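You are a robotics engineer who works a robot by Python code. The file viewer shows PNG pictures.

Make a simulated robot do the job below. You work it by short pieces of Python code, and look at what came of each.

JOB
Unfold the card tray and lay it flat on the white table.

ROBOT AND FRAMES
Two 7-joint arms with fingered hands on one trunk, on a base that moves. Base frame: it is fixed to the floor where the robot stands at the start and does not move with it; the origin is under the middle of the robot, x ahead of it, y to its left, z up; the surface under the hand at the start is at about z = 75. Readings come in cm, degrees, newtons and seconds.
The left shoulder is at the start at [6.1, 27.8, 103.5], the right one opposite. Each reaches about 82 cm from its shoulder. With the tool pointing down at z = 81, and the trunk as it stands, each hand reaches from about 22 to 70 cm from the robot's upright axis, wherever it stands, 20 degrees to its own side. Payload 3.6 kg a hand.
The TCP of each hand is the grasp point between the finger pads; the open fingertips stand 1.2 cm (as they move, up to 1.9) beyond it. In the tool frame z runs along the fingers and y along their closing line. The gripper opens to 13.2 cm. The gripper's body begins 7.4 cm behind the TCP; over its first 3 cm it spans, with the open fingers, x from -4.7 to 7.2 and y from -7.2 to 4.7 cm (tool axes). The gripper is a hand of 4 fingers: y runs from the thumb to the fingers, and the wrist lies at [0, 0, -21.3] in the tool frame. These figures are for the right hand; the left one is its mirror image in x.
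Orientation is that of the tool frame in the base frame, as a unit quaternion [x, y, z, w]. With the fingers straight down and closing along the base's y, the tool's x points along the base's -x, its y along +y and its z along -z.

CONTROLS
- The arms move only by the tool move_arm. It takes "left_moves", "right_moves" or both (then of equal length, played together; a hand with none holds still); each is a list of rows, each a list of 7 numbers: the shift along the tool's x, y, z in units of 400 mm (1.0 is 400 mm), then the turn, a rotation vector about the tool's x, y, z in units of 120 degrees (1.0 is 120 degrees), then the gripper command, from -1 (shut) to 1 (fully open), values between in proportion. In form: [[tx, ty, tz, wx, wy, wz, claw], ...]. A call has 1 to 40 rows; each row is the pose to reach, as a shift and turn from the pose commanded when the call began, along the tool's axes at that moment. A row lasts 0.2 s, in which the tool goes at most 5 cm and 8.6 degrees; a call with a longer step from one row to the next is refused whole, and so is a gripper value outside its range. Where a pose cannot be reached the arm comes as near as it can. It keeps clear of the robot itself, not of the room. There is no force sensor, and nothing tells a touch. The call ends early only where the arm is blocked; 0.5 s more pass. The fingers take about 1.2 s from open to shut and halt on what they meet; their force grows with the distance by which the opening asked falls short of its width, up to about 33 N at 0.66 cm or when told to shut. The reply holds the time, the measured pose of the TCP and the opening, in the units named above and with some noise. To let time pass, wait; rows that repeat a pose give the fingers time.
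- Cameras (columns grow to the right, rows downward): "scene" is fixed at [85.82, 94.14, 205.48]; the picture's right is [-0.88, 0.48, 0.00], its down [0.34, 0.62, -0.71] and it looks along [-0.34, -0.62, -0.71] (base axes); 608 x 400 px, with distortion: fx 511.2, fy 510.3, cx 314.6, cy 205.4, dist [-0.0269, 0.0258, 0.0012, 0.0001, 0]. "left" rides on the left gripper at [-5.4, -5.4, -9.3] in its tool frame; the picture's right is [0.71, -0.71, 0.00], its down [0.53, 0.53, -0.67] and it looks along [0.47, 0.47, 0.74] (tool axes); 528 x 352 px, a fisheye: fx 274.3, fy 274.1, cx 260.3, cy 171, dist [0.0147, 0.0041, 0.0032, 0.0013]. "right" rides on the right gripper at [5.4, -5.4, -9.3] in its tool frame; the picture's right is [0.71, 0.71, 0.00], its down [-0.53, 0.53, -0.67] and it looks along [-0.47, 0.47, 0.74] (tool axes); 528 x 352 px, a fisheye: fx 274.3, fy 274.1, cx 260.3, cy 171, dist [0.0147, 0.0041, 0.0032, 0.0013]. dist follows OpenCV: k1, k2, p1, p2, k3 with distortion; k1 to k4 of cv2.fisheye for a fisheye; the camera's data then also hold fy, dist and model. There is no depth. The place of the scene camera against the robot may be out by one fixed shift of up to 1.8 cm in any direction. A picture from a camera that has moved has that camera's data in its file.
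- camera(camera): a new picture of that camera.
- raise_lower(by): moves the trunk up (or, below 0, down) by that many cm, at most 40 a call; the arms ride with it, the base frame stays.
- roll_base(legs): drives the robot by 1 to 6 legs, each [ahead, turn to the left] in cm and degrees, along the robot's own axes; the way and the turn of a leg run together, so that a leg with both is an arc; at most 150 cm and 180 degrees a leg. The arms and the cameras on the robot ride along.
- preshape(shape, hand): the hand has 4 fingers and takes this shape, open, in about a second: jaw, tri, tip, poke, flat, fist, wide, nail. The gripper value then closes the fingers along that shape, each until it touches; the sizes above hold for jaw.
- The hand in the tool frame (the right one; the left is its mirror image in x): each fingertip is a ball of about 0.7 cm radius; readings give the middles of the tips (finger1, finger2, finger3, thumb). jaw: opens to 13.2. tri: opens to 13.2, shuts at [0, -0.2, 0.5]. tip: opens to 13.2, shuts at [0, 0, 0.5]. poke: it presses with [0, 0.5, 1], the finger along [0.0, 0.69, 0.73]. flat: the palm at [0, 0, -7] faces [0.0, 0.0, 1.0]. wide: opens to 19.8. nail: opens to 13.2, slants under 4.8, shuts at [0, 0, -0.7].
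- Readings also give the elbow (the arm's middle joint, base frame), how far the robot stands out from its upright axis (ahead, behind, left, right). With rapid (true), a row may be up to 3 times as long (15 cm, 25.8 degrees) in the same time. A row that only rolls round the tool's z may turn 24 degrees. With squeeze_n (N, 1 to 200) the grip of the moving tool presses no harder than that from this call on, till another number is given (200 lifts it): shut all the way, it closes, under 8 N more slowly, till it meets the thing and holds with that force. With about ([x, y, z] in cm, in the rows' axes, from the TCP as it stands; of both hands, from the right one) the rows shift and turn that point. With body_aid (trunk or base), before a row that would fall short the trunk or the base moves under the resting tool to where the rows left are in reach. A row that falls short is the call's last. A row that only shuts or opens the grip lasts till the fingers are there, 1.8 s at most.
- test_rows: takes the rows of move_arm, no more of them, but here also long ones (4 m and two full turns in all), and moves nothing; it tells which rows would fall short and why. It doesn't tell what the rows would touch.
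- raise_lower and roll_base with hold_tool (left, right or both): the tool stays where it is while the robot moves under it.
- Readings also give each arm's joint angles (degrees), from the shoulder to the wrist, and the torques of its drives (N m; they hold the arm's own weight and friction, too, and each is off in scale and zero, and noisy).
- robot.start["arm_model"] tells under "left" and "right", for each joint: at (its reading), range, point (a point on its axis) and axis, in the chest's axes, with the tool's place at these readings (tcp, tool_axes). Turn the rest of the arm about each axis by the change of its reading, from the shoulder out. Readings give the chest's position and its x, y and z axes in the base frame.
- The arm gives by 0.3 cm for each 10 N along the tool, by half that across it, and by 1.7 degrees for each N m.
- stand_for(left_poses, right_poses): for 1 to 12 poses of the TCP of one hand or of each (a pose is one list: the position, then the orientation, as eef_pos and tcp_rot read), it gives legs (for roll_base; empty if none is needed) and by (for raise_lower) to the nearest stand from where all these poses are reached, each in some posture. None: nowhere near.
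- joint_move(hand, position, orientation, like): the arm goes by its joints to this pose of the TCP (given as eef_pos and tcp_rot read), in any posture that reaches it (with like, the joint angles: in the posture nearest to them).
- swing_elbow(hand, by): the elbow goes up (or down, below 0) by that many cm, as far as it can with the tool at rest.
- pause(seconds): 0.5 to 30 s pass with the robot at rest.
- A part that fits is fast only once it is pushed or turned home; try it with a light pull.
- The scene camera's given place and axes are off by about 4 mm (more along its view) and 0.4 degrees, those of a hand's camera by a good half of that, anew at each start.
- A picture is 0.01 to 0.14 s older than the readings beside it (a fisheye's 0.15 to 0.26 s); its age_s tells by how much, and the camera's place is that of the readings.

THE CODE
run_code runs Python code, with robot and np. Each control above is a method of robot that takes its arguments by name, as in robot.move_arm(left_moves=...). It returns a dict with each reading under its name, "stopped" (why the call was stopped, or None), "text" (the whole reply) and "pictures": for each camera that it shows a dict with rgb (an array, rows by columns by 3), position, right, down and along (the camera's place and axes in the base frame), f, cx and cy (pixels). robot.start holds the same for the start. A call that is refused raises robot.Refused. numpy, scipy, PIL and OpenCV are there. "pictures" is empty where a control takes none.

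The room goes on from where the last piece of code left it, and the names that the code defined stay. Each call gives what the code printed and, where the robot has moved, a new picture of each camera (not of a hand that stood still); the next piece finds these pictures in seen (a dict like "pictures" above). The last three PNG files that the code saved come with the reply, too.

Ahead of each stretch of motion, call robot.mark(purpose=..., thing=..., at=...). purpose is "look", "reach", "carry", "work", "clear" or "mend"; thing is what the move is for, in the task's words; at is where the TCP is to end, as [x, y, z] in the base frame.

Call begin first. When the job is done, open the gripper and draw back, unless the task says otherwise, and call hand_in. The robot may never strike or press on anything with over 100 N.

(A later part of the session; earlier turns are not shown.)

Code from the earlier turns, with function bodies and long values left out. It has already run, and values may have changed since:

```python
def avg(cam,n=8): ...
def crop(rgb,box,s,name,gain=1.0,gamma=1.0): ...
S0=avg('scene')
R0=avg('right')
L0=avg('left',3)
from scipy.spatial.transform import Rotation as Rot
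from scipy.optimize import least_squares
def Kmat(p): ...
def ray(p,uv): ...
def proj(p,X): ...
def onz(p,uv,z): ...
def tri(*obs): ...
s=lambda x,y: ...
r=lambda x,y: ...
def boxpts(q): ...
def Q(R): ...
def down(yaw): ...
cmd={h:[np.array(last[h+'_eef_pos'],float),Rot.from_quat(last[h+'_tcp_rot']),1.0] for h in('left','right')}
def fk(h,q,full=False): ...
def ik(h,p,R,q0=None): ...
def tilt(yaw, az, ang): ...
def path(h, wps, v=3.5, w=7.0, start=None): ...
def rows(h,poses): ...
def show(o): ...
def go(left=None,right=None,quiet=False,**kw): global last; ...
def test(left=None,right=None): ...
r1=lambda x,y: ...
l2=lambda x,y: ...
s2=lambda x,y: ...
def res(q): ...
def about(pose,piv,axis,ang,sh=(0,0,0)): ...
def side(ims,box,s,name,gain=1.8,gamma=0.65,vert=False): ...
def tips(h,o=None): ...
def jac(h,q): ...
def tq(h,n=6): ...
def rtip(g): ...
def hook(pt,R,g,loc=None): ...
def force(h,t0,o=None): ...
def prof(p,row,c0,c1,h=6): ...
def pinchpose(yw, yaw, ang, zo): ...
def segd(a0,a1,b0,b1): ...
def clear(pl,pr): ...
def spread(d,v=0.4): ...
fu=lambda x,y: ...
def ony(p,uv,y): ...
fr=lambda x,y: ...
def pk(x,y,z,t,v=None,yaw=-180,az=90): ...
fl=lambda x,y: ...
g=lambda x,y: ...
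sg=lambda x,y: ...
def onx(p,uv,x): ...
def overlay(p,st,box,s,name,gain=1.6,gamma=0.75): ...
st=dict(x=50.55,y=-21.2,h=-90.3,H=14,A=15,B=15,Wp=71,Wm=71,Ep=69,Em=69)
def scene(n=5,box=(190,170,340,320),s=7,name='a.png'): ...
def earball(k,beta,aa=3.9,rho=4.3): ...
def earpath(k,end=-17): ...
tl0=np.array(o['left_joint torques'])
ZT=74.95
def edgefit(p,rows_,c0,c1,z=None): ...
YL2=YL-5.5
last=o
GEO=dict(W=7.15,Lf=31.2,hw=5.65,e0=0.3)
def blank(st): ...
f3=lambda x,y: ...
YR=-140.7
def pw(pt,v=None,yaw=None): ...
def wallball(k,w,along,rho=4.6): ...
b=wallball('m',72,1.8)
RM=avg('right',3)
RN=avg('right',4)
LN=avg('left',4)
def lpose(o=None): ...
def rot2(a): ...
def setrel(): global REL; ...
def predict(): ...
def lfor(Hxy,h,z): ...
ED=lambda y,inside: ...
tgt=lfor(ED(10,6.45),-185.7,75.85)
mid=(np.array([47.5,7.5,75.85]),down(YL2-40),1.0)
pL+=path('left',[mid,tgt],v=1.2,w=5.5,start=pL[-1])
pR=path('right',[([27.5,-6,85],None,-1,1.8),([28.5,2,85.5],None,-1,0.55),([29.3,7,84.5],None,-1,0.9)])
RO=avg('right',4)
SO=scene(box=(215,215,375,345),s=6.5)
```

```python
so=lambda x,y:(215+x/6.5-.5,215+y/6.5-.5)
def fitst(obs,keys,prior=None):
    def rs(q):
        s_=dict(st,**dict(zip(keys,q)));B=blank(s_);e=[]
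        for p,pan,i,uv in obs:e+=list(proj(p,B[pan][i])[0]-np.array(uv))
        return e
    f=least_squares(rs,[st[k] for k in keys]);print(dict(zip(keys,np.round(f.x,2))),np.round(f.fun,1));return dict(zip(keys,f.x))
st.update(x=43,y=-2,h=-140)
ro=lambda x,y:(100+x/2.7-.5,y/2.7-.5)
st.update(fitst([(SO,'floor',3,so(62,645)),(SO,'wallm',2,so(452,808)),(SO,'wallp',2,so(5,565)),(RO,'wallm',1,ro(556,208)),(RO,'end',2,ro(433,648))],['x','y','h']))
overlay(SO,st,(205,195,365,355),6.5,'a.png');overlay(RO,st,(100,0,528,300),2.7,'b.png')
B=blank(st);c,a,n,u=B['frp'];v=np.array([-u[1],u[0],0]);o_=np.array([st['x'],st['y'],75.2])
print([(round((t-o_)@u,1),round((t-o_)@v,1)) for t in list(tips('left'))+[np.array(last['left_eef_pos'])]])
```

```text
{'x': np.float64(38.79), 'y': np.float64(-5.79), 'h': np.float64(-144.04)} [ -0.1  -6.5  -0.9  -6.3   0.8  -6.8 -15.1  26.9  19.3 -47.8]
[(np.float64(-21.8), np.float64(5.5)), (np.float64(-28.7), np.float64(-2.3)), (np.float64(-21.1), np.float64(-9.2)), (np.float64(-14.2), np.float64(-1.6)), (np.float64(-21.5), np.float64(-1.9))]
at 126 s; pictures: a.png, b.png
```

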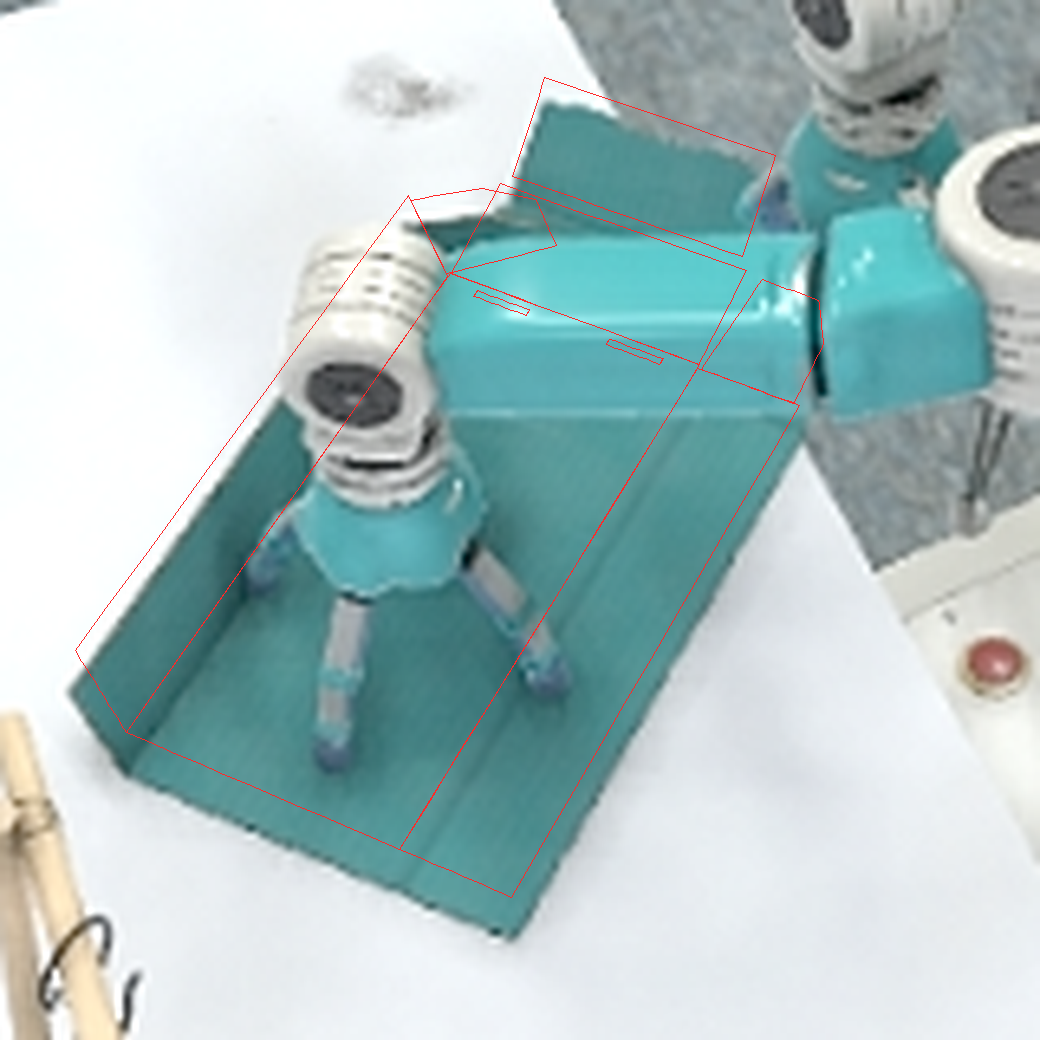

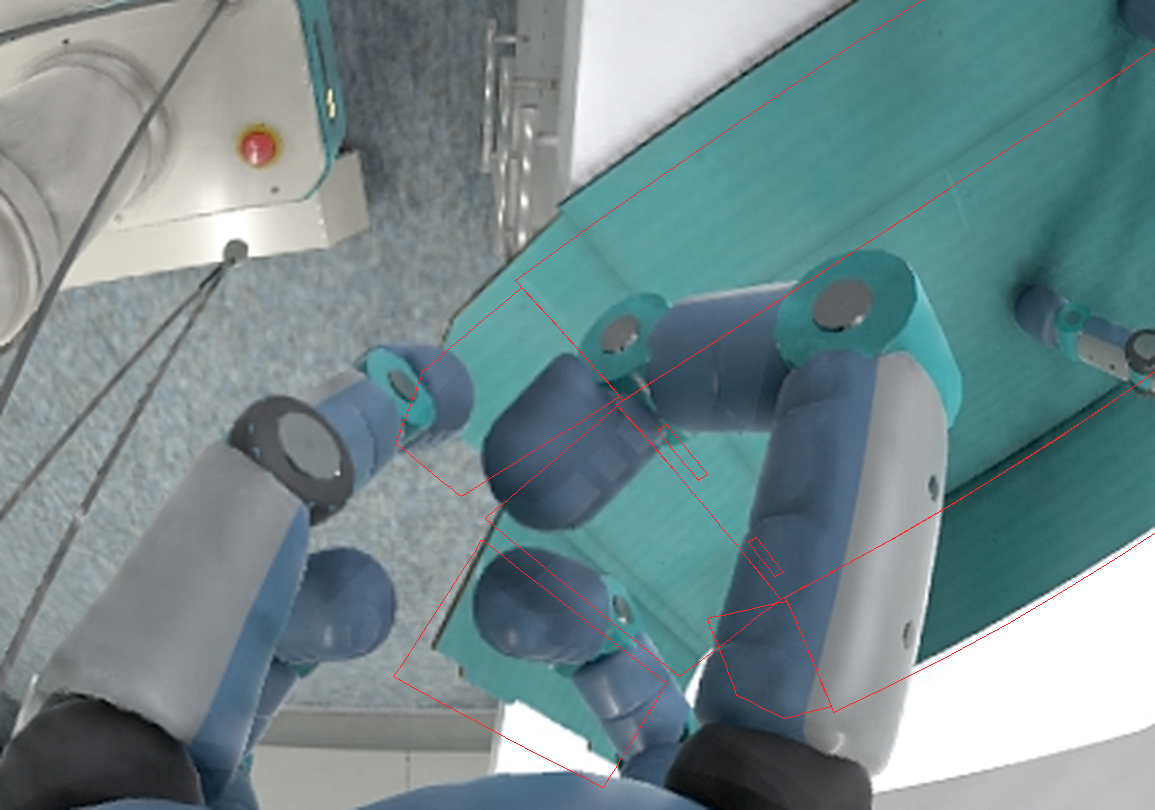

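```python
st.update(fitst([(SO,'floor',3,so(62,645)),(SO,'wallm',2,so(452,808)),(SO,'wallp',2,so(5,565)),(RO,'wallm',1,ro(556,208)),(RO,'flap',2,ro(433,648))],['x','y','h']))
overlay(RO,st,(100,0,528,300),2.7,'b.png')
B=blank(st);c,a,n,u=B['frp'];v=np.array([-u[1],u[0],0]);o_=np.array([st['x'],st['y'],75.2])
print([(round((t-o_)@u,1),round((t-o_)@v,1),round(t[2],2)) for t in list(tips('left'))+[np.array(last['left_eef_pos'])]])
print(last['chest position'],last['left_joint torques'],tl0)
```

```text
{'x': np.float64(40.18), 'y': np.float64(-3.7), 'h': np.float64(-143.23)} [-0.8  1.4 -0.3  1.5 -0.   1.2  0.5  1.9 -1.4 -1.9]
[(np.float64(-19.4), np.float64(6.6), np.float64(76.01)), (np.float64(-26.4), np.float64(-1.0), np.float64(75.95)), (np.float64(-18.9), np.float64(-8.0), np.float64(75.95)), (np.float64(-11.8), np.float64(-0.5), np.float64(75.97)), (np.float64(-19.1), np.float64(-0.8), np.float64(76.44))]
[-4.81, -0.11, 102.87] [12.3, 5.82, 2.96, 0.51, 0.05, -0.23, -0.05] [12.41  5.61  5.53  0.5   0.07 -0.17 -0.04]
at 126 s; pictures: b.png
```

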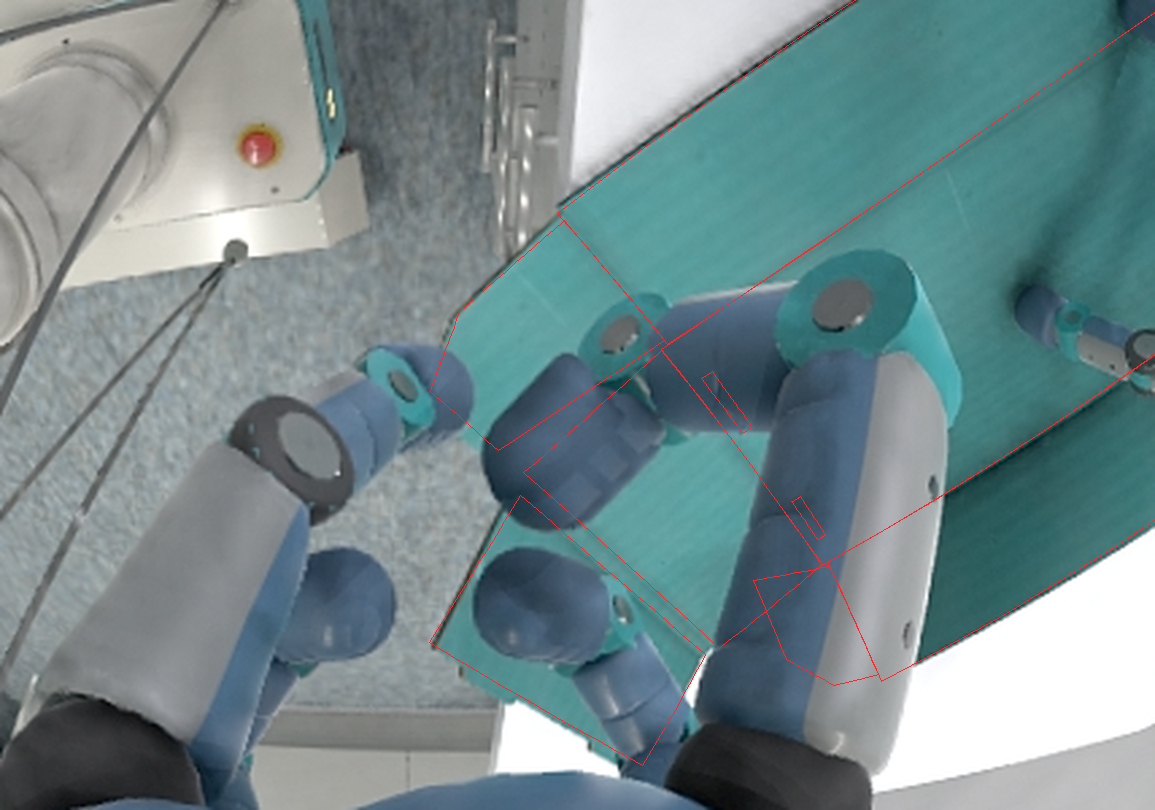

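```python
cw=(o_-13*u-1.8*v)[:2];yw=st['h']+135
robot.mark(purpose='mend',thing='wider hold on the floor of the card tray',at=[cw[0],cw[1],74])
p0=cmd['left'][0]
o=go(left=path('left',[([p0[0]-0.5,p0[1]+0.3,77.5],None,1.0,1.0),([cw[0],cw[1]+0.2,77.8],down(yw),1.0,1.5)]))
o=robot.preshape(shape='wide',hand='left');last=o;print(o['left_fingertips'],o['left_finger_gap']);print(tips('left'))
print([(round((t-o_)@u,1),round((t-o_)@v,1),round(t[2],2)) for t in tips('left')])
```

```text
t 128.7 stopped None
  left [49.5   5.57 78.25] err [-0.01 -0.16  0.45] rot [ 0.12  0.11 -0.15] gap 13.12 q [ 93.  23. -82.  59. -86.  82. -44.]
  right [29.51  7.35 84.19] err [ 0.21  0.35 -0.31] rot [ 0.11  0.04 -0.15] gap 0.02 q [ 97.  14. -72.  91.  91. -91. 148.]
[[-10.31, -0.09, -1.72], [0.0, 10.37, -1.72], [10.29, -0.01, -1.61], [0.05, -10.44, -1.73]] 19.37
[[59.7   3.94 79.96]
 [51.07 15.83 80.  ]
 [39.35  7.11 79.89]
 [47.91 -4.74 79.97]]
[(np.float64(-20.2), np.float64(5.6), np.float64(79.96)), (np.float64(-20.4), np.float64(-9.1), np.float64(80.0)), (np.float64(-5.8), np.float64(-9.2), np.float64(79.89)), (np.float64(-5.6), np.float64(5.5), np.float64(79.97))]
at 130 s; pictures: scene, left
```

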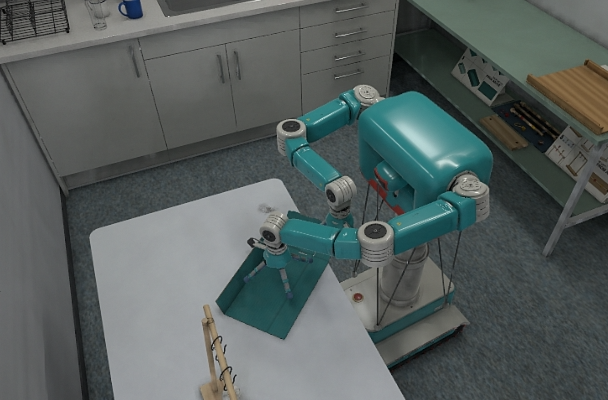

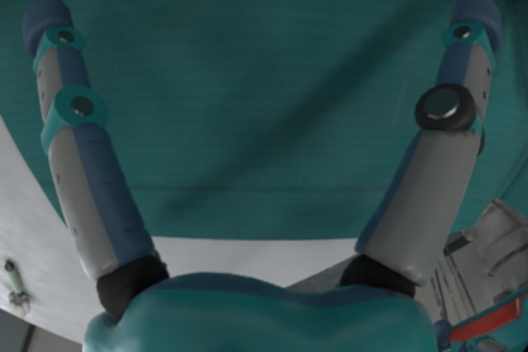

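```python
tl0=np.array(last['left_joint torques']);p0=cmd['left'][0].copy()
o=go(left=path('left',[([p0[0],p0[1],74.3],None,1.0,1.2),([p0[0],p0[1],72.9],None,1.0,0.45)]));print(tips('left')[:,2],o['left_fingertips'],force('left',tl0))
setrel();ZL=72.9
tgt=lfor(ED(9.5,6.45),-185.7,ZL);print(tgt[0])
robot.mark(purpose='carry',thing='card tray, inner flap over the edge of the white table',at=list(tgt[0]))
o=go(left=path('left',[tgt],v=1,w=4));print(tips('left')[:,2],force('left',tl0));predict();print(st)
RP_=avg('right',4);LP=avg('left',3);SP=scene(box=(215,215,375,345),s=6.5)
overlay(SP,st,(215,215,375,345),6.5,'a.png');overlay(RP_,st,(100,0,528,260),2.7,'b.png')
```

```text
t 131.5 stopped None
  left [49.58  5.5  74.05] err [ 0.07 -0.23  1.15] rot [ 0.21 -0.25 -0.38] gap 19.59 q [ 90.  20. -84.  56. -88.  78. -45.]
  right [29.44  7.35 84.15] err [ 0.14  0.35 -0.35] rot [ 0.11  0.04 -0.15] gap 0.02 q [ 97.  14. -72.  91.  91. -91. 148.]
[75.83 75.83 75.86 75.91] [[-10.4, -0.03, -1.74], [0.08, 10.41, -1.74], [10.41, 0.02, -1.85], [-0.06, -10.45, -1.9]] [  0.92  -1.93 -11.63]
[52.71  9.49 72.9 ]
t 134.2 stopped None
  left [52.8   9.15 73.9 ] err [ 0.09 -0.34  1.  ] rot [-0.56 -0.11  1.02] gap 19.75 q [ 88.  21. -83.  48. -87.  78. -96.]
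  right [29.43  7.34 84.22] err [ 0.13  0.34 -0.28] rot [ 0.11  0.04 -0.15] gap 0.02 q [ 97.  14. -72.  91.  91. -91. 148.]
[75.77 75.77 75.77 75.7 ] [ 0.23  1.5  -9.18]
{'x': np.float64(39.664682464367715), 'y': np.float64(8.478120683661107), 'h': np.float64(-184.67460607972916), 'H': 14, 'A': 15, 'B': 15, 'Wp': 70, 'Wm': 0, 'Ep': 69, 'Em': 6}
at 134 s; pictures: scene, left, a.png, b.png
```

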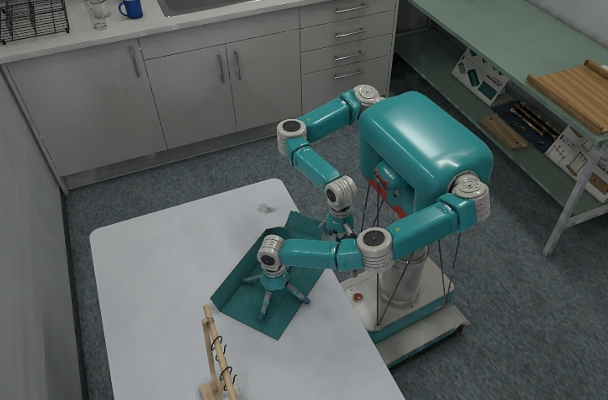

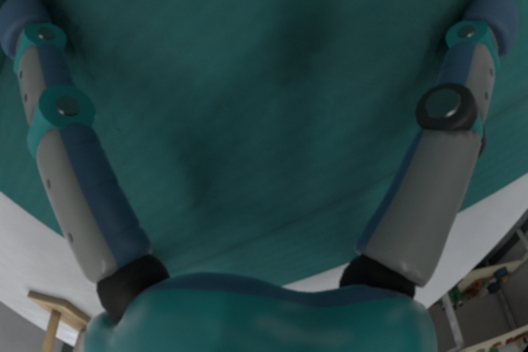

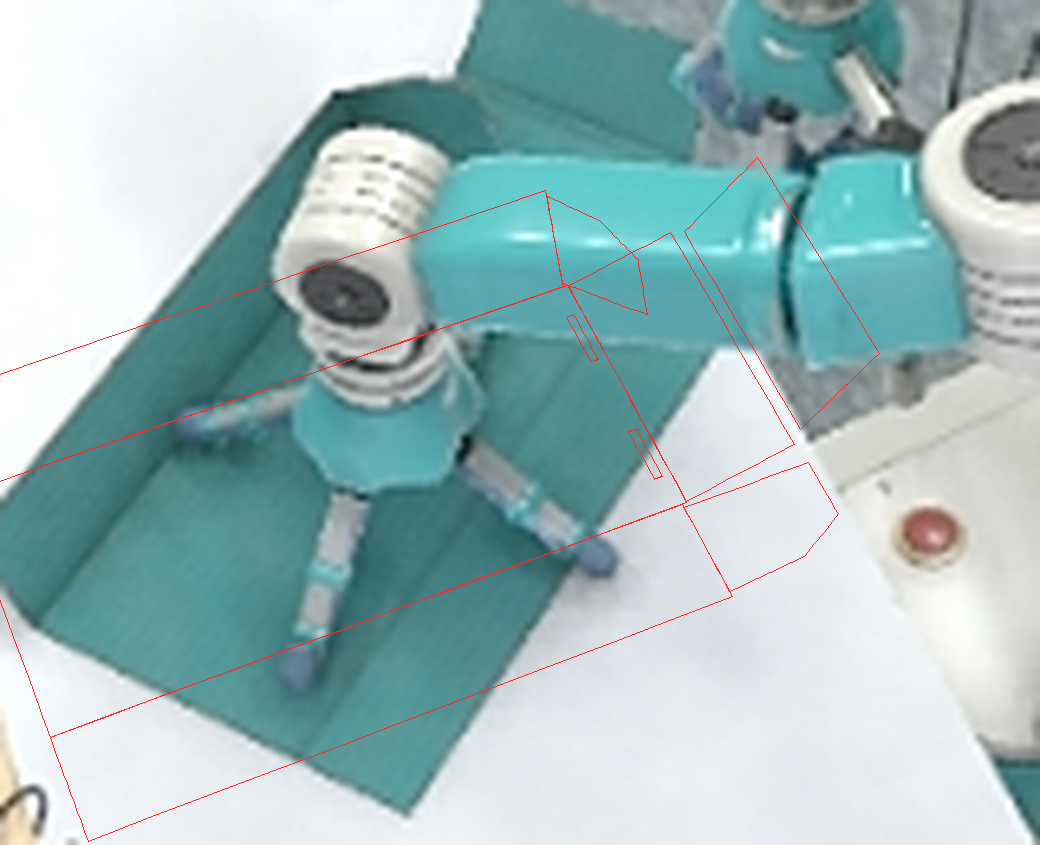

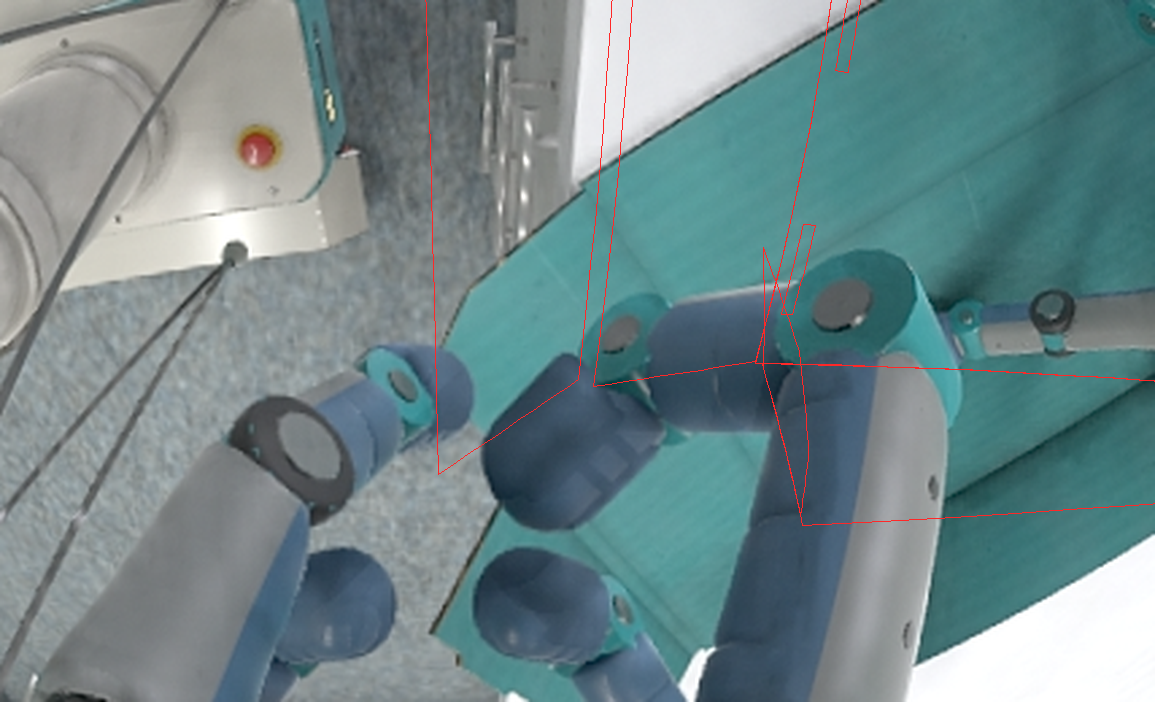

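```python
st.update(x=40.5,y=-2.6,h=-148)
st.update(fitst([(SP,'floor',3,so(32,625)),(SP,'wallm',2,so(410,817)),(SP,'wallp',1,so(331,94)),(RP_,'wallm',1,ro(579,186)),(RP_,'flap',2,ro(430,635))],['x','y','h']))
def wallpt(k,along,aa):
    c,a,n,u=blank(st)['fr'+k];return c+a*aa-u*along-n*0.12
print(wallpt('p',17,4.4))
sh=np.array([54,-12.5])-wallpt('p',17,4.4)[:2];print(sh)
yr=st['h']+135
pR=path('right',[([30,-8,86.5],down(-115),-1,4),([36,-21,87.5],down(-65),-1,3),([46,-23,87],down(yr),-1,2.5)],w=8)
pL=[tuple(cmd['left'])]*3+path('left',[(cmd['left'][0]+[sh[0],sh[1],0],None,None,1.1)])
print(len(pL),len(pR))
for i in range(0,len(pR),3):print(clear(pL[min(i,len(pL)-1)],pR[i]))
test(left=pL,right=pR)
```

```text
{'x': np.float64(40.21), 'y': np.float64(-3.55), 'h': np.float64(-146.27)} [-0.1  1.8 -0.   0.3  1.4  0.9  0.5  2.3 -0.6 -2.8]
[59.46 -1.3  79.29]
[ -5.46 -11.2 ]
15 18
(array([ 88.,  20., -83.,  47., -87.,  77., -98.]), np.float64(0.0), array([ 95.,  21., -71.,  99.,  91., -92., 142.]), np.float64(0.0), [np.float64(21.0), np.float64(19.1), np.float64(26.9), np.float64(24.1)])
(array([ 88.,  20., -83.,  47., -87.,  77., -96.]), np.float64(0.0), array([ 90.,  40., -67., 116.,  94., -94., 119.]), np.float64(0.0), [np.float64(29.3), np.float64(26.9), np.float64(30.9), np.float64(27.7)])
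(array([ 88.,  17., -84.,  49., -88.,  77., -92.]), np.float64(0.0), array([ 86.,  50., -65., 117.,  94., -94.,  88.]), np.float64(0.0), [np.float64(29.9), np.float64(26.6), np.float64(30.1), np.float64(26.6)])
(array([ 89.,  14., -84.,  49., -88.,  77., -89.]), np.float64(0.0), array([ 83.,  58., -63., 115.,  95., -95.,  57.]), np.float64(0.0), [np.float64(30.1), np.float64(26.4), np.float64(30.1), np.float64(26.4)])
(array([ 90.,  11., -84.,  49., -88.,  78., -86.]), np.float64(0.0), array([ 83.,  59., -63., 107.,  94., -95.,  25.]), np.float64(0.0), [np.float64(27.7), np.float64(23.6), np.float64(27.7), np.float64(23.6)])
(array([ 91.,   9., -84.,  48., -88.,  78., -84.]), np.float64(0.0), array([ 84.,  56., -65.,  96.,  93., -95.,  -6.]), np.float64(0.0), [np.float64(25.5), np.float64(21.1), np.float64(25.5), np.float64(21.1)])
every row is in reach
left fingertips at the last pose, as now bent (base frame): [[53.8, -10.1, 75.2], [55.4, 4.7, 75.3], [40.7, 6.3, 75.2], [39.1, -8.4, 75.1]]
right fingertips at the last pose, as now bent (base frame): [[44.1, -22.4, 89.6], [46.4, -20.8, 89.6], [47.9, -23.1, 89.6], [46.0, -22.7, 86.4]]
at 134 s; pictures: scene
```

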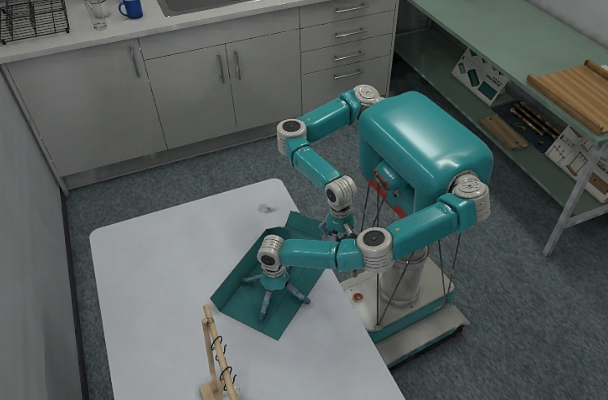

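```python
robot.mark(purpose='carry',thing='card tray, into reach of the right hand',at=list(pL[-1][0]))
o=go(left=pL,right=pR);print(force('left',tl0))
robot.mark(purpose='reach',thing='standing side wall of the card tray',at=[54,-12.5,79.8])
p0=cmd['left'][0].copy();YLP=-50.7
o=go(left=path('left',[(p0+[0,0.3,6],None,1.0,2),(p0+[-3,2,11],None,1.0,3),([31,1,87],down(YLP),1.0,3.5)]),quiet=True)
o=robot.preshape(shape='poke',hand='left');cmd['left'][2]=-1.0
o=robot.preshape(shape='jaw',hand='right');last=o;cmd['right'][2]=1.0;show(o);print(o['left_fingertips'],o['right_fingertips'])
st['x']+=sh[0];st['y']+=sh[1]
RQ=avg('right',4);LQ=avg('left',3);SQ=scene(box=(200,175,360,335),s=6.5)
overlay(SQ,st,(200,175,360,335),6.5,'a.png');overlay(RQ,st,(0,0,528,300),2.2,'b.png');overlay(LQ,st,(0,0,528,300),2.2,'c.png')
```

```text
t 138.3 stopped None
  left [47.27 -1.78 73.84] err [ 0.01 -0.07  0.94] rot [-0.36 -0.21 -0.  ] gap 19.76 q [ 92.  10. -83.  49. -88.  78. -84.]
  right [ 45.9  -22.7   86.98] err [-0.1   0.3  -0.02] rot [0.13 0.1  0.02] gap 0.02 q [ 84.  53. -63.  88.  91. -97. -26.]
[ -3.25  -3.99 -11.42]
t 143.5 stopped None
  left [31.01  0.73 87.38] err [ 0.01 -0.27  0.38] rot [-0.1  -0.21  0.03] gap 0.02 q [102.  30. -76. 104. -81.  86. -46.]
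  right [ 45.92 -22.74  86.94] err [-0.08  0.26 -0.06] rot [ 0.13  0.1  -0.1 ] gap 12.99 q [ 84.  53. -63.  88.  91. -97. -26.]
[[-1.92, 0.01, -2.64], [0.0, 1.89, -2.61], [1.92, 0.06, -2.67], [-0.01, 0.0, 0.6]] [[6.9, 0.01, 0.59], [-0.02, 6.89, 0.55], [-6.9, -0.05, 0.62], [0.05, -7.03, 0.57]]
at 143 s; pictures: scene, right, left, a.png, b.png, c.png
```

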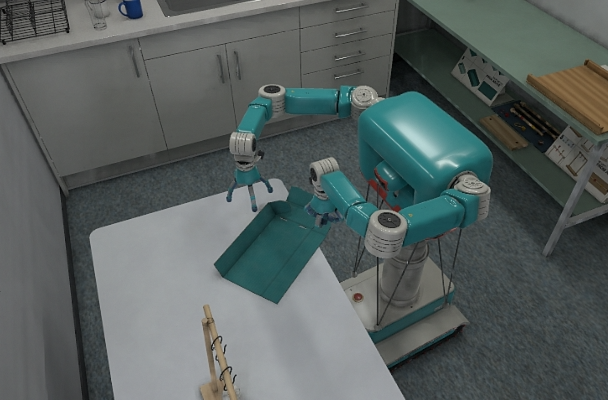

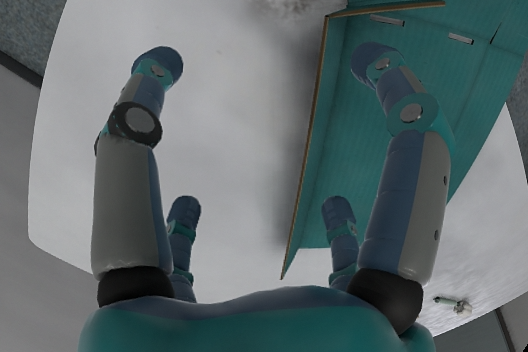

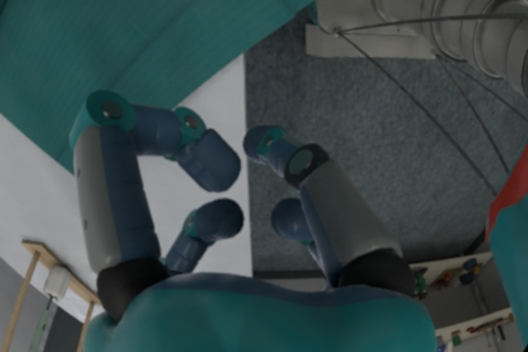

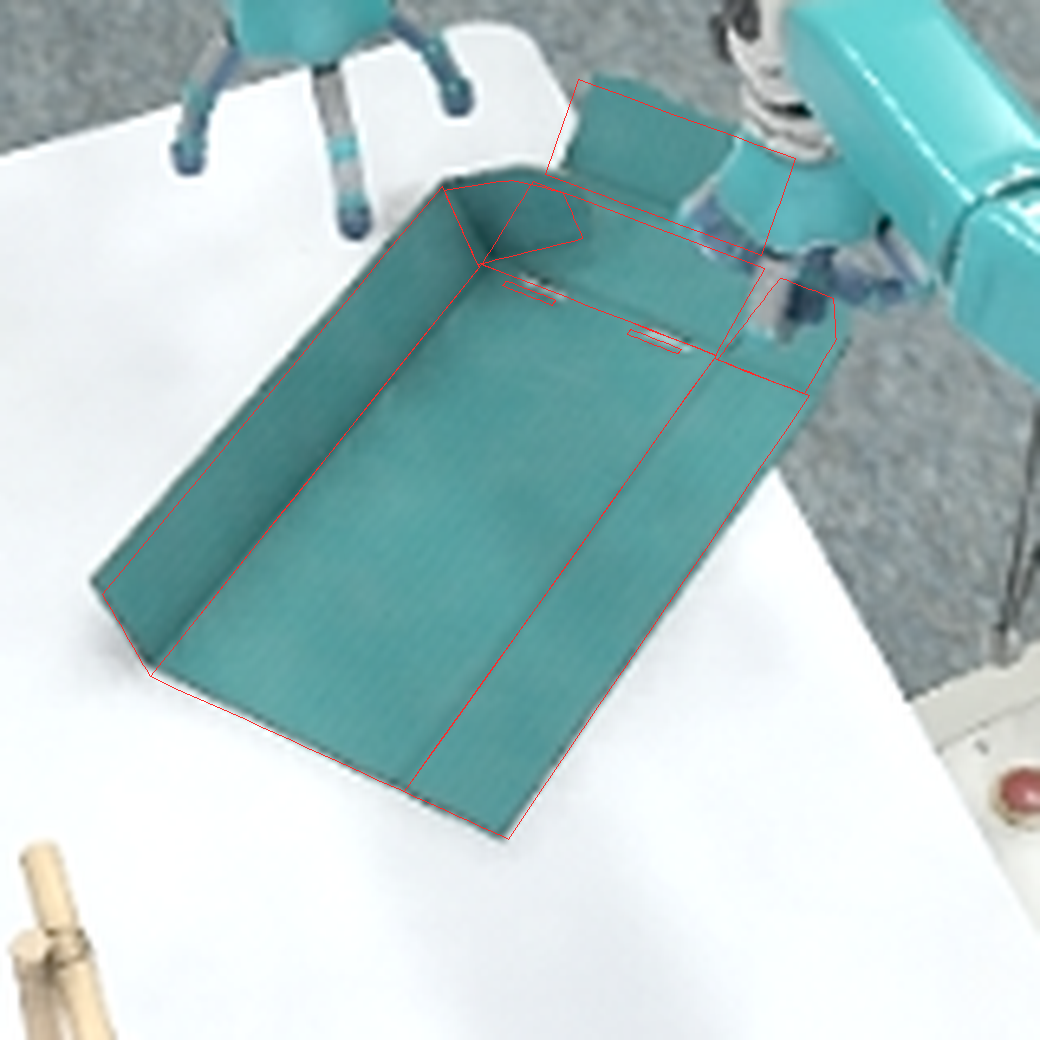

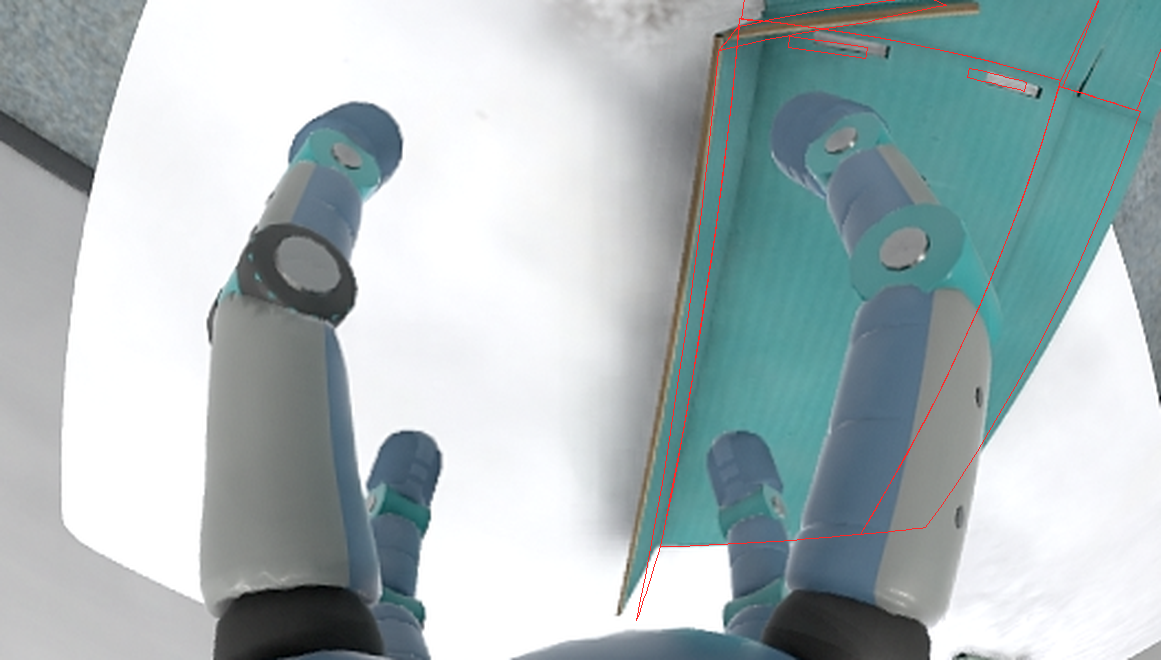

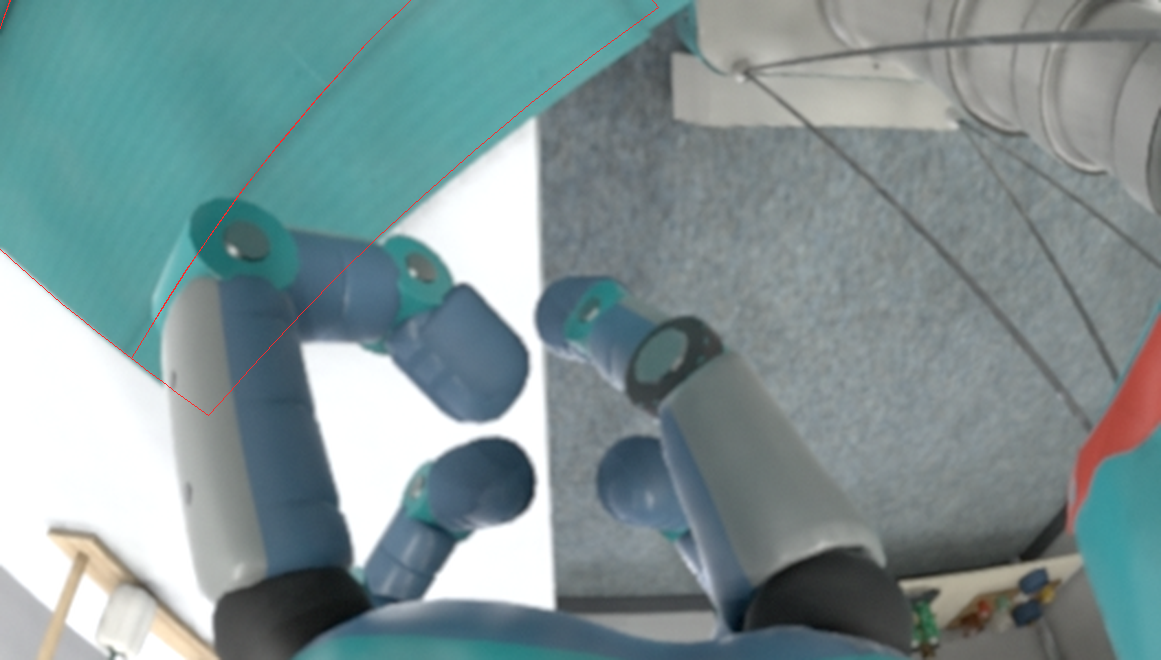

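```python
sq=lambda x,y:(200+x/6.5-.5,175+y/6.5-.5);q22=lambda x,y:(x/2.2-.5,y/2.2-.5)
st.update(fitst([(SQ,'floor',3,sq(152,668)),(SQ,'wallm',2,sq(505,835)),(SQ,'wallp',2,sq(92,582)),(SQ,'wallp',1,sq(441,184)),(RQ,'wallp',1,q22(721,38)),(RQ,'wallp',2,q22(622,614)),(RQ,'floor',3,q22(660,546)),(RQ,'slot2',1,q22(1041,88)),(RQ,'slot1',0,q22(888,47))],['x','y','h','Wp']))
gp=wallpt('p',17,4.4);yr=st['h']+135;print(gp,yr)
tcp=gp+[0,-0.25,0.5]
robot.mark(purpose='reach',thing='standing side wall of the card tray',at=list(tcp))
o=go(right=path('right',[(tcp+[-1,-1.5,4.5],down(yr),0.0,3),(tcp+[0,0,2.5],None,-0.2),(tcp,None,-0.2,1.3)]),quiet=True)
o=go(right=path('right',[(None,None,-1)]),squeeze_n=14);print(o['right_fingertips'])
```

```text
{'x': np.float64(34.25), 'y': np.float64(-14.09), 'h': np.float64(-148.02), 'Wp': np.float64(61.97)} [ 0.   0.6 -0.4  1.2  0.2  0.7  1.   0.4 -0.2 -0.6  0.5 -0.1 -0.2 -0.7 -0.3  0.1 -0.1  0.4]
[ 53.84 -12.9   79.03] -13.015543544530004
t 147.6 stopped None
  left [30.98  0.74 87.38] err [-0.02 -0.26  0.38] rot [-0.1  -0.21  0.03] gap 0.02 q [102.  30. -76. 104. -81.  86. -46.]
  right [ 54.07 -12.86  79.56] err [0.23 0.29 0.03] rot [ 0.34 -0.04 -0.2 ] gap 1.0 q [ 87.  26. -68.  51.  84. -89. -35.]
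[[0.91, 0.08, 0.39], [-0.04, 0.92, 0.42], [-0.79, -0.03, 0.38], [-0.07, -0.95, 0.41]]
at 148 s; pictures: scene, right
```

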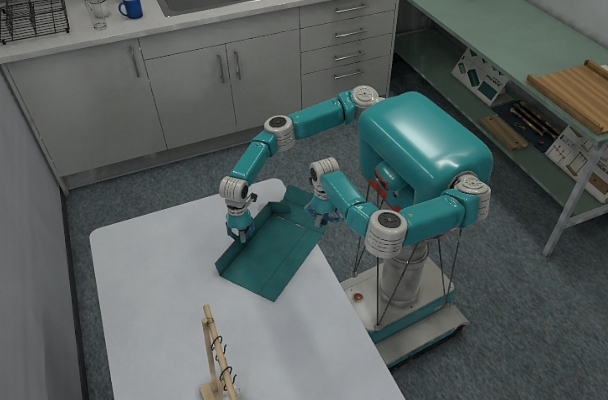

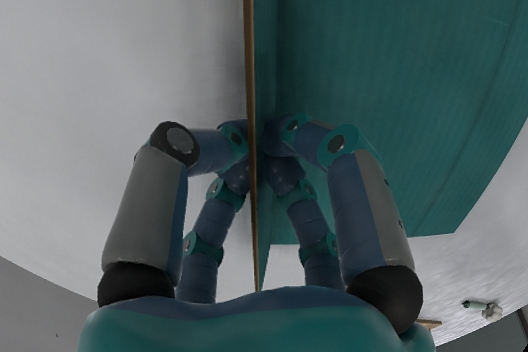

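```python
HH='right'
def lpose(o=None):
    o=o or last;R=Rot.from_quat(o[HH+'_tcp_rot']);x=R.apply([1,0,0])
    return np.array(o[HH+'_eef_pos'][:2]),np.degrees(np.arctan2(-x[1],-x[0]))
def rfor(Hxy,h,z=None,g=-1.0):
    y=h-REL[1];p=np.array(Hxy)-rot2(y)@REL[0];return (np.array([p[0]-0.1,p[1]-0.28,cmd['right'][0][2] if z is None else z]),down(y+0.1),g)
setrel();tgt=rfor(ED(-2,6.45),-185.7);print(tgt[0])
robot.mark(purpose='carry',thing='card tray, inner flap over the edge of the white table',at=list(tgt[0]))
o=go(right=path('right',[tgt],v=1,w=3.5),left=path('left',[([29,0.5,85],None,-1,0.4)]));predict();print(st)
RR=avg('right',3);LR=avg('left',4);SR=scene(box=(200,185,360,325),s=6.5)
overlay(SR,st,(200,185,360,325),6.5,'a.png');overlay(RR,st,(0,0,528,300),2.2,'b.png');overlay(LR,st,(0,0,528,300),2.2,'c.png')
```

```text
[ 54.76 -14.07  79.53]
t 150.3 stopped None
  left [28.97  0.36 85.44] err [-0.03 -0.14  0.44] rot [-0.1  -0.21  0.03] gap 0.02 q [101.  29. -77. 108. -83.  85. -42.]
  right [ 54.83 -13.83  79.66] err [0.07 0.24 0.13] rot [ 0.21 -0.1   0.38] gap 0.95 q [ 88.  26. -69.  48.  85. -89.  -1.]
{'x': np.float64(38.29611025386207), 'y': np.float64(-2.8232031293511444), 'h': np.float64(-185.2178590667568), 'H': 14, 'A': 15, 'B': 15, 'Wp': np.float64(61.96612972294723), 'Wm': 0, 'Ep': 69, 'Em': 6}
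at 150 s; pictures: scene, right, left, a.png, b.png, c.png
```

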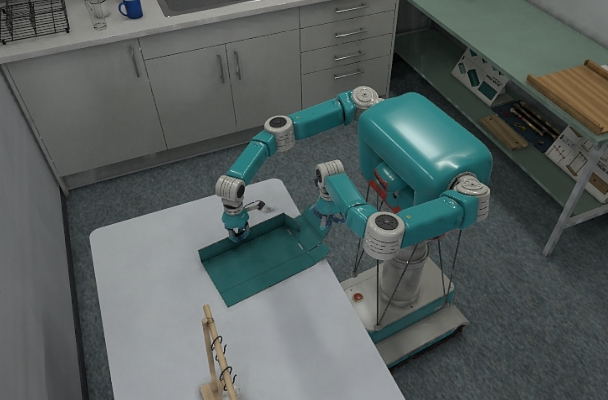

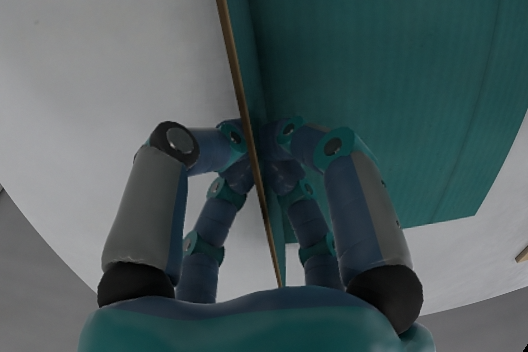

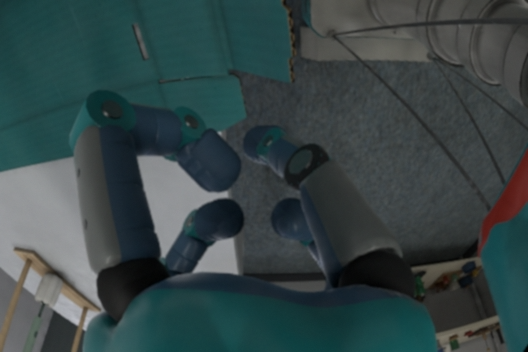

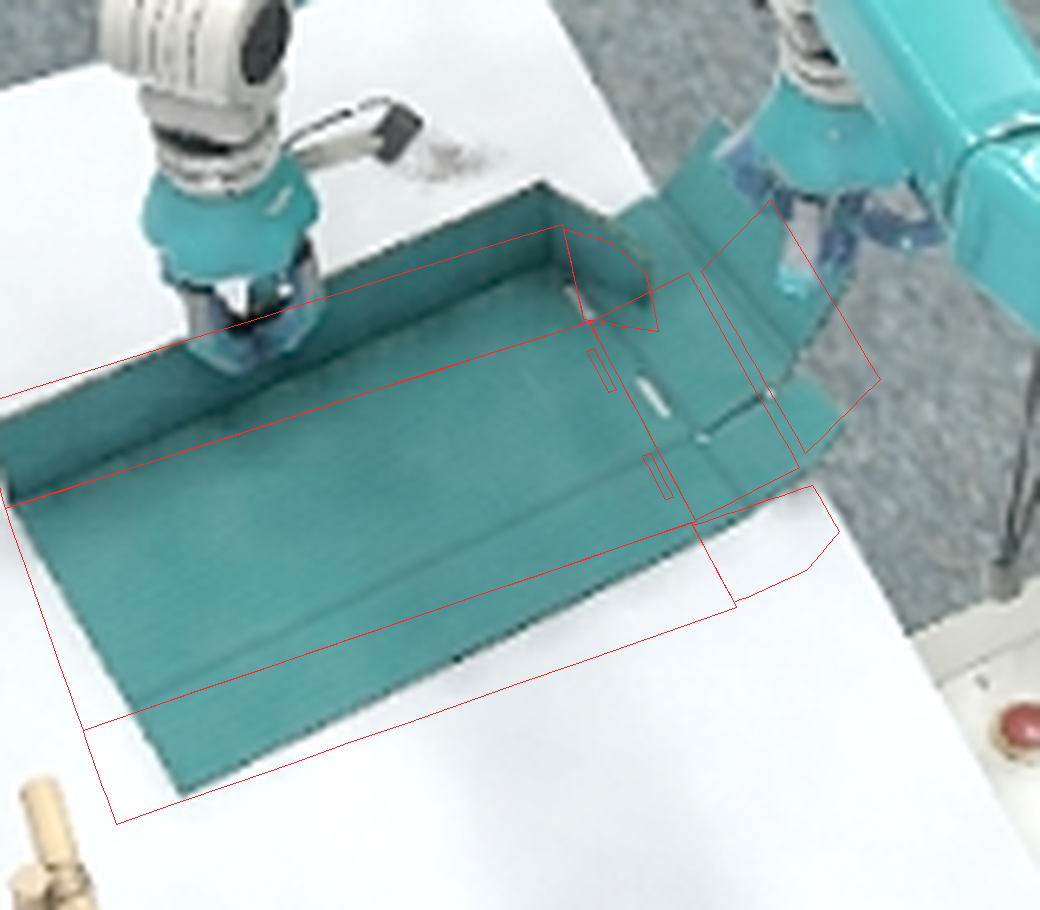

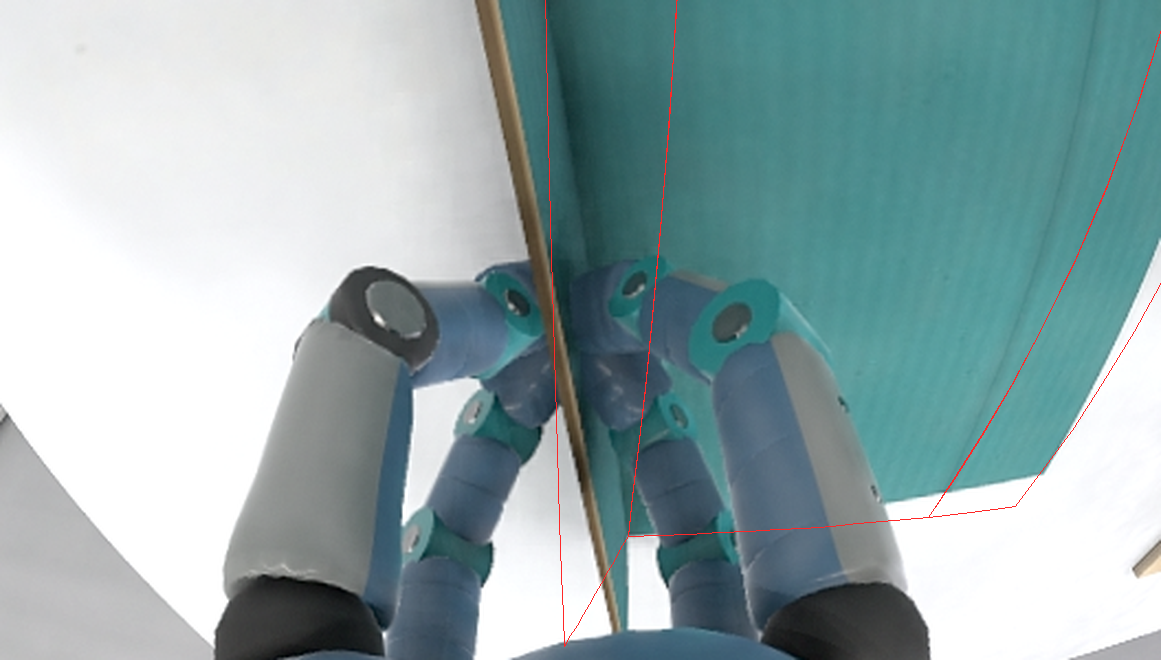

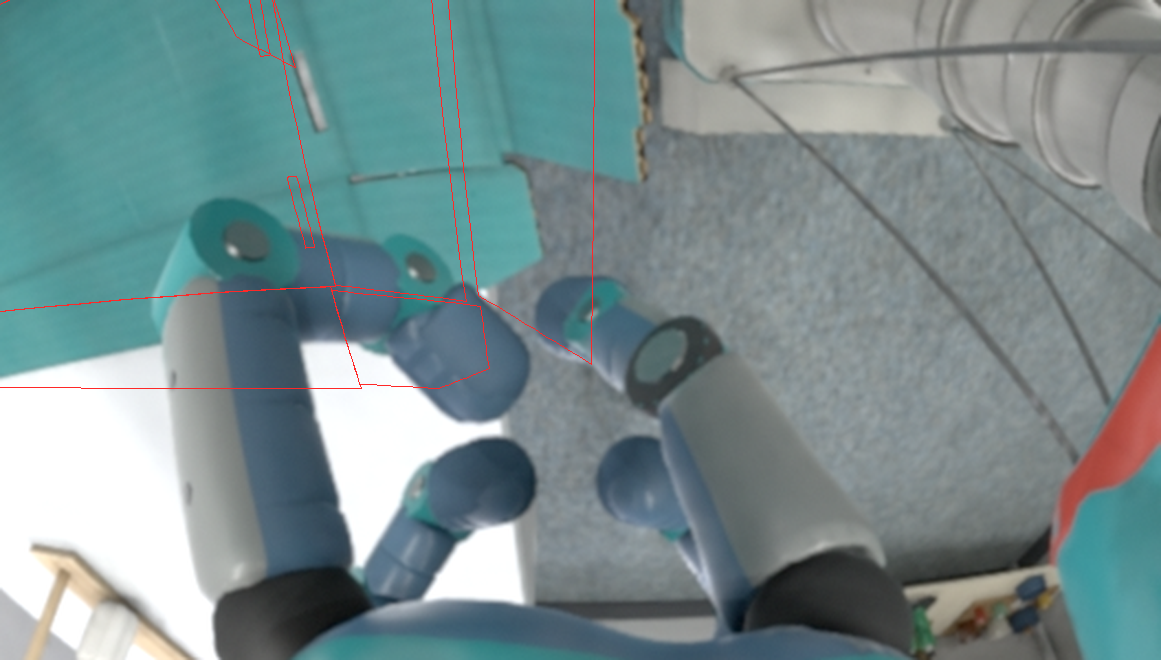

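```python
sr=lambda x,y:(200+x/6.5-.5,185+y/6.5-.5)
st.update(fitst([(SR,'floor',3,sr(12,503)),(SR,'wallm',2,sr(184,797)),(SR,'wallp',1,sr(541,183)),(SR,'floor',1,sr(700,440)),(RR,'wallm',2,q22(1043,474)),(RR,'floor',3,q22(628,535)),(LR,'floor',1,q22(352,180)),(LR,'slot2',2,q22(316,131)),(LR,'flap',2,q22(641,181)),(LR,'end',2,q22(503,163))],['x','y','h','Wp']))
overlay(LR,st,(0,0,528,300),2.2,'c.png')
print('edge L',[onz(LR,q22(*uv),ZT) for uv in[(503,425),(510,500),(520,590)]],[onz(LQ,q22(*uv),ZT) for uv in[(536,125),(541,260),(550,500),(555,605)]])
```

```text
{'x': np.float64(37.28), 'y': np.float64(-7.26), 'h': np.float64(-177.01), 'Wp': np.float64(83.02)} [-1.3  1.  -1.7  0.6 -0.8  0.7 -1.4  0.8 -1.5 -0.9  0.2  1.1 -0.8 -0.5 -1.4  3.2  5.1 -0.5 -2.7 -0.4]
edge L [array([33.58, 13.11, 74.95]), array([34.3 , 19.07, 74.95]), array([35.53, 29.56, 74.95])] [array([32.45,  0.12, 74.95]), array([33.  ,  5.94, 74.95]), array([34.68, 22.26, 74.95]), array([36.11, 36.26, 74.95])]
at 150 s; pictures: c.png
```

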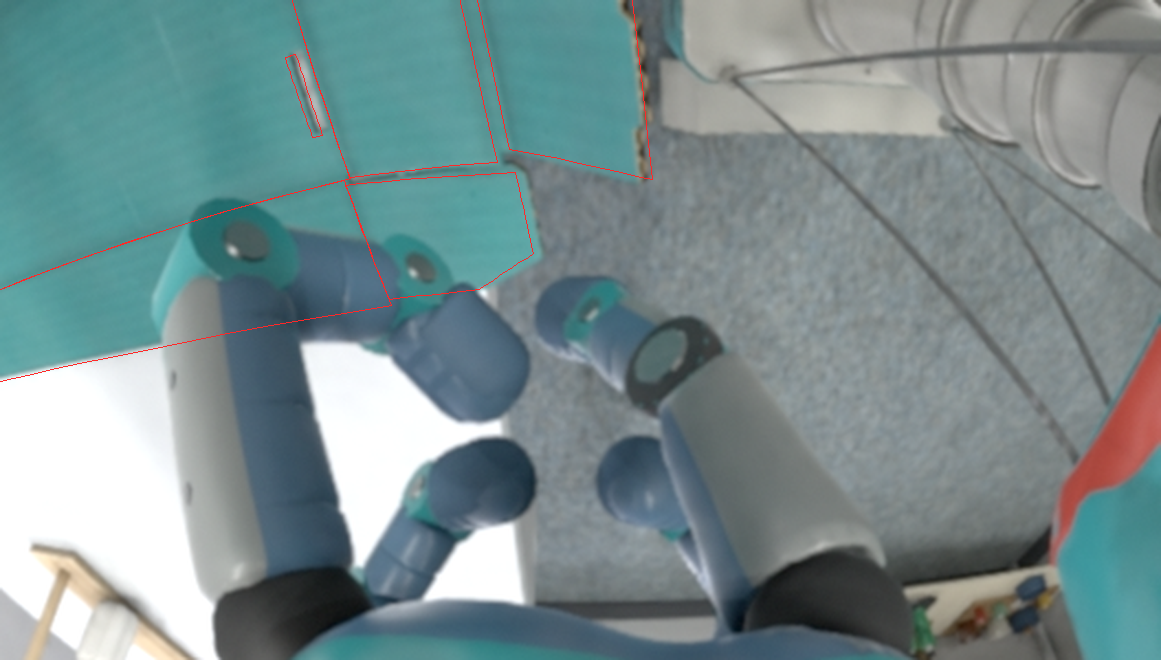

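```python
ED=lambda y,inside:np.array([32.3+0.1*y,y])+inside*np.array([0.995,-0.0995])
setrel();tgt=rfor(ED(-3.5,6.45),-186.2);print(tgt[0])
o=go(right=path('right',[tgt],v=0.6,w=2.2),left=path('left',[([28.7,-1,84.5],None,-1,0.4)]));predict();print(st)
LS_=avg('left',4);SS=scene(box=(200,185,360,325),s=6.5)
overlay(SS,st,(190,185,350,325),6.5,'a.png');overlay(LS_,st,(0,0,400,250),2.9,'c.png')
```

```text
[ 54.54 -13.71  79.53]
t 151.8 stopped None
  left [28.63 -1.14 84.76] err [-0.07 -0.14  0.26] rot [-0.1  -0.21  0.03] gap 0.02 q [101.  26. -77. 105. -83.  85. -41.]
  right [ 54.59 -13.53  79.6 ] err [0.05 0.18 0.07] rot [ 0.1  -0.06  0.17] gap 1.0 q [ 88.  26. -68.  48.  84. -89.   9.]
{'x': np.float64(38.273153683683745), 'y': np.float64(-4.316999758493299), 'h': np.float64(-185.92771474320915), 'H': 14, 'A': 15, 'B': 15, 'Wp': np.float64(83.01782429600942), 'Wm': 0, 'Ep': 69, 'Em': 6}
at 152 s; pictures: scene, right, left, a.png, c.png
```

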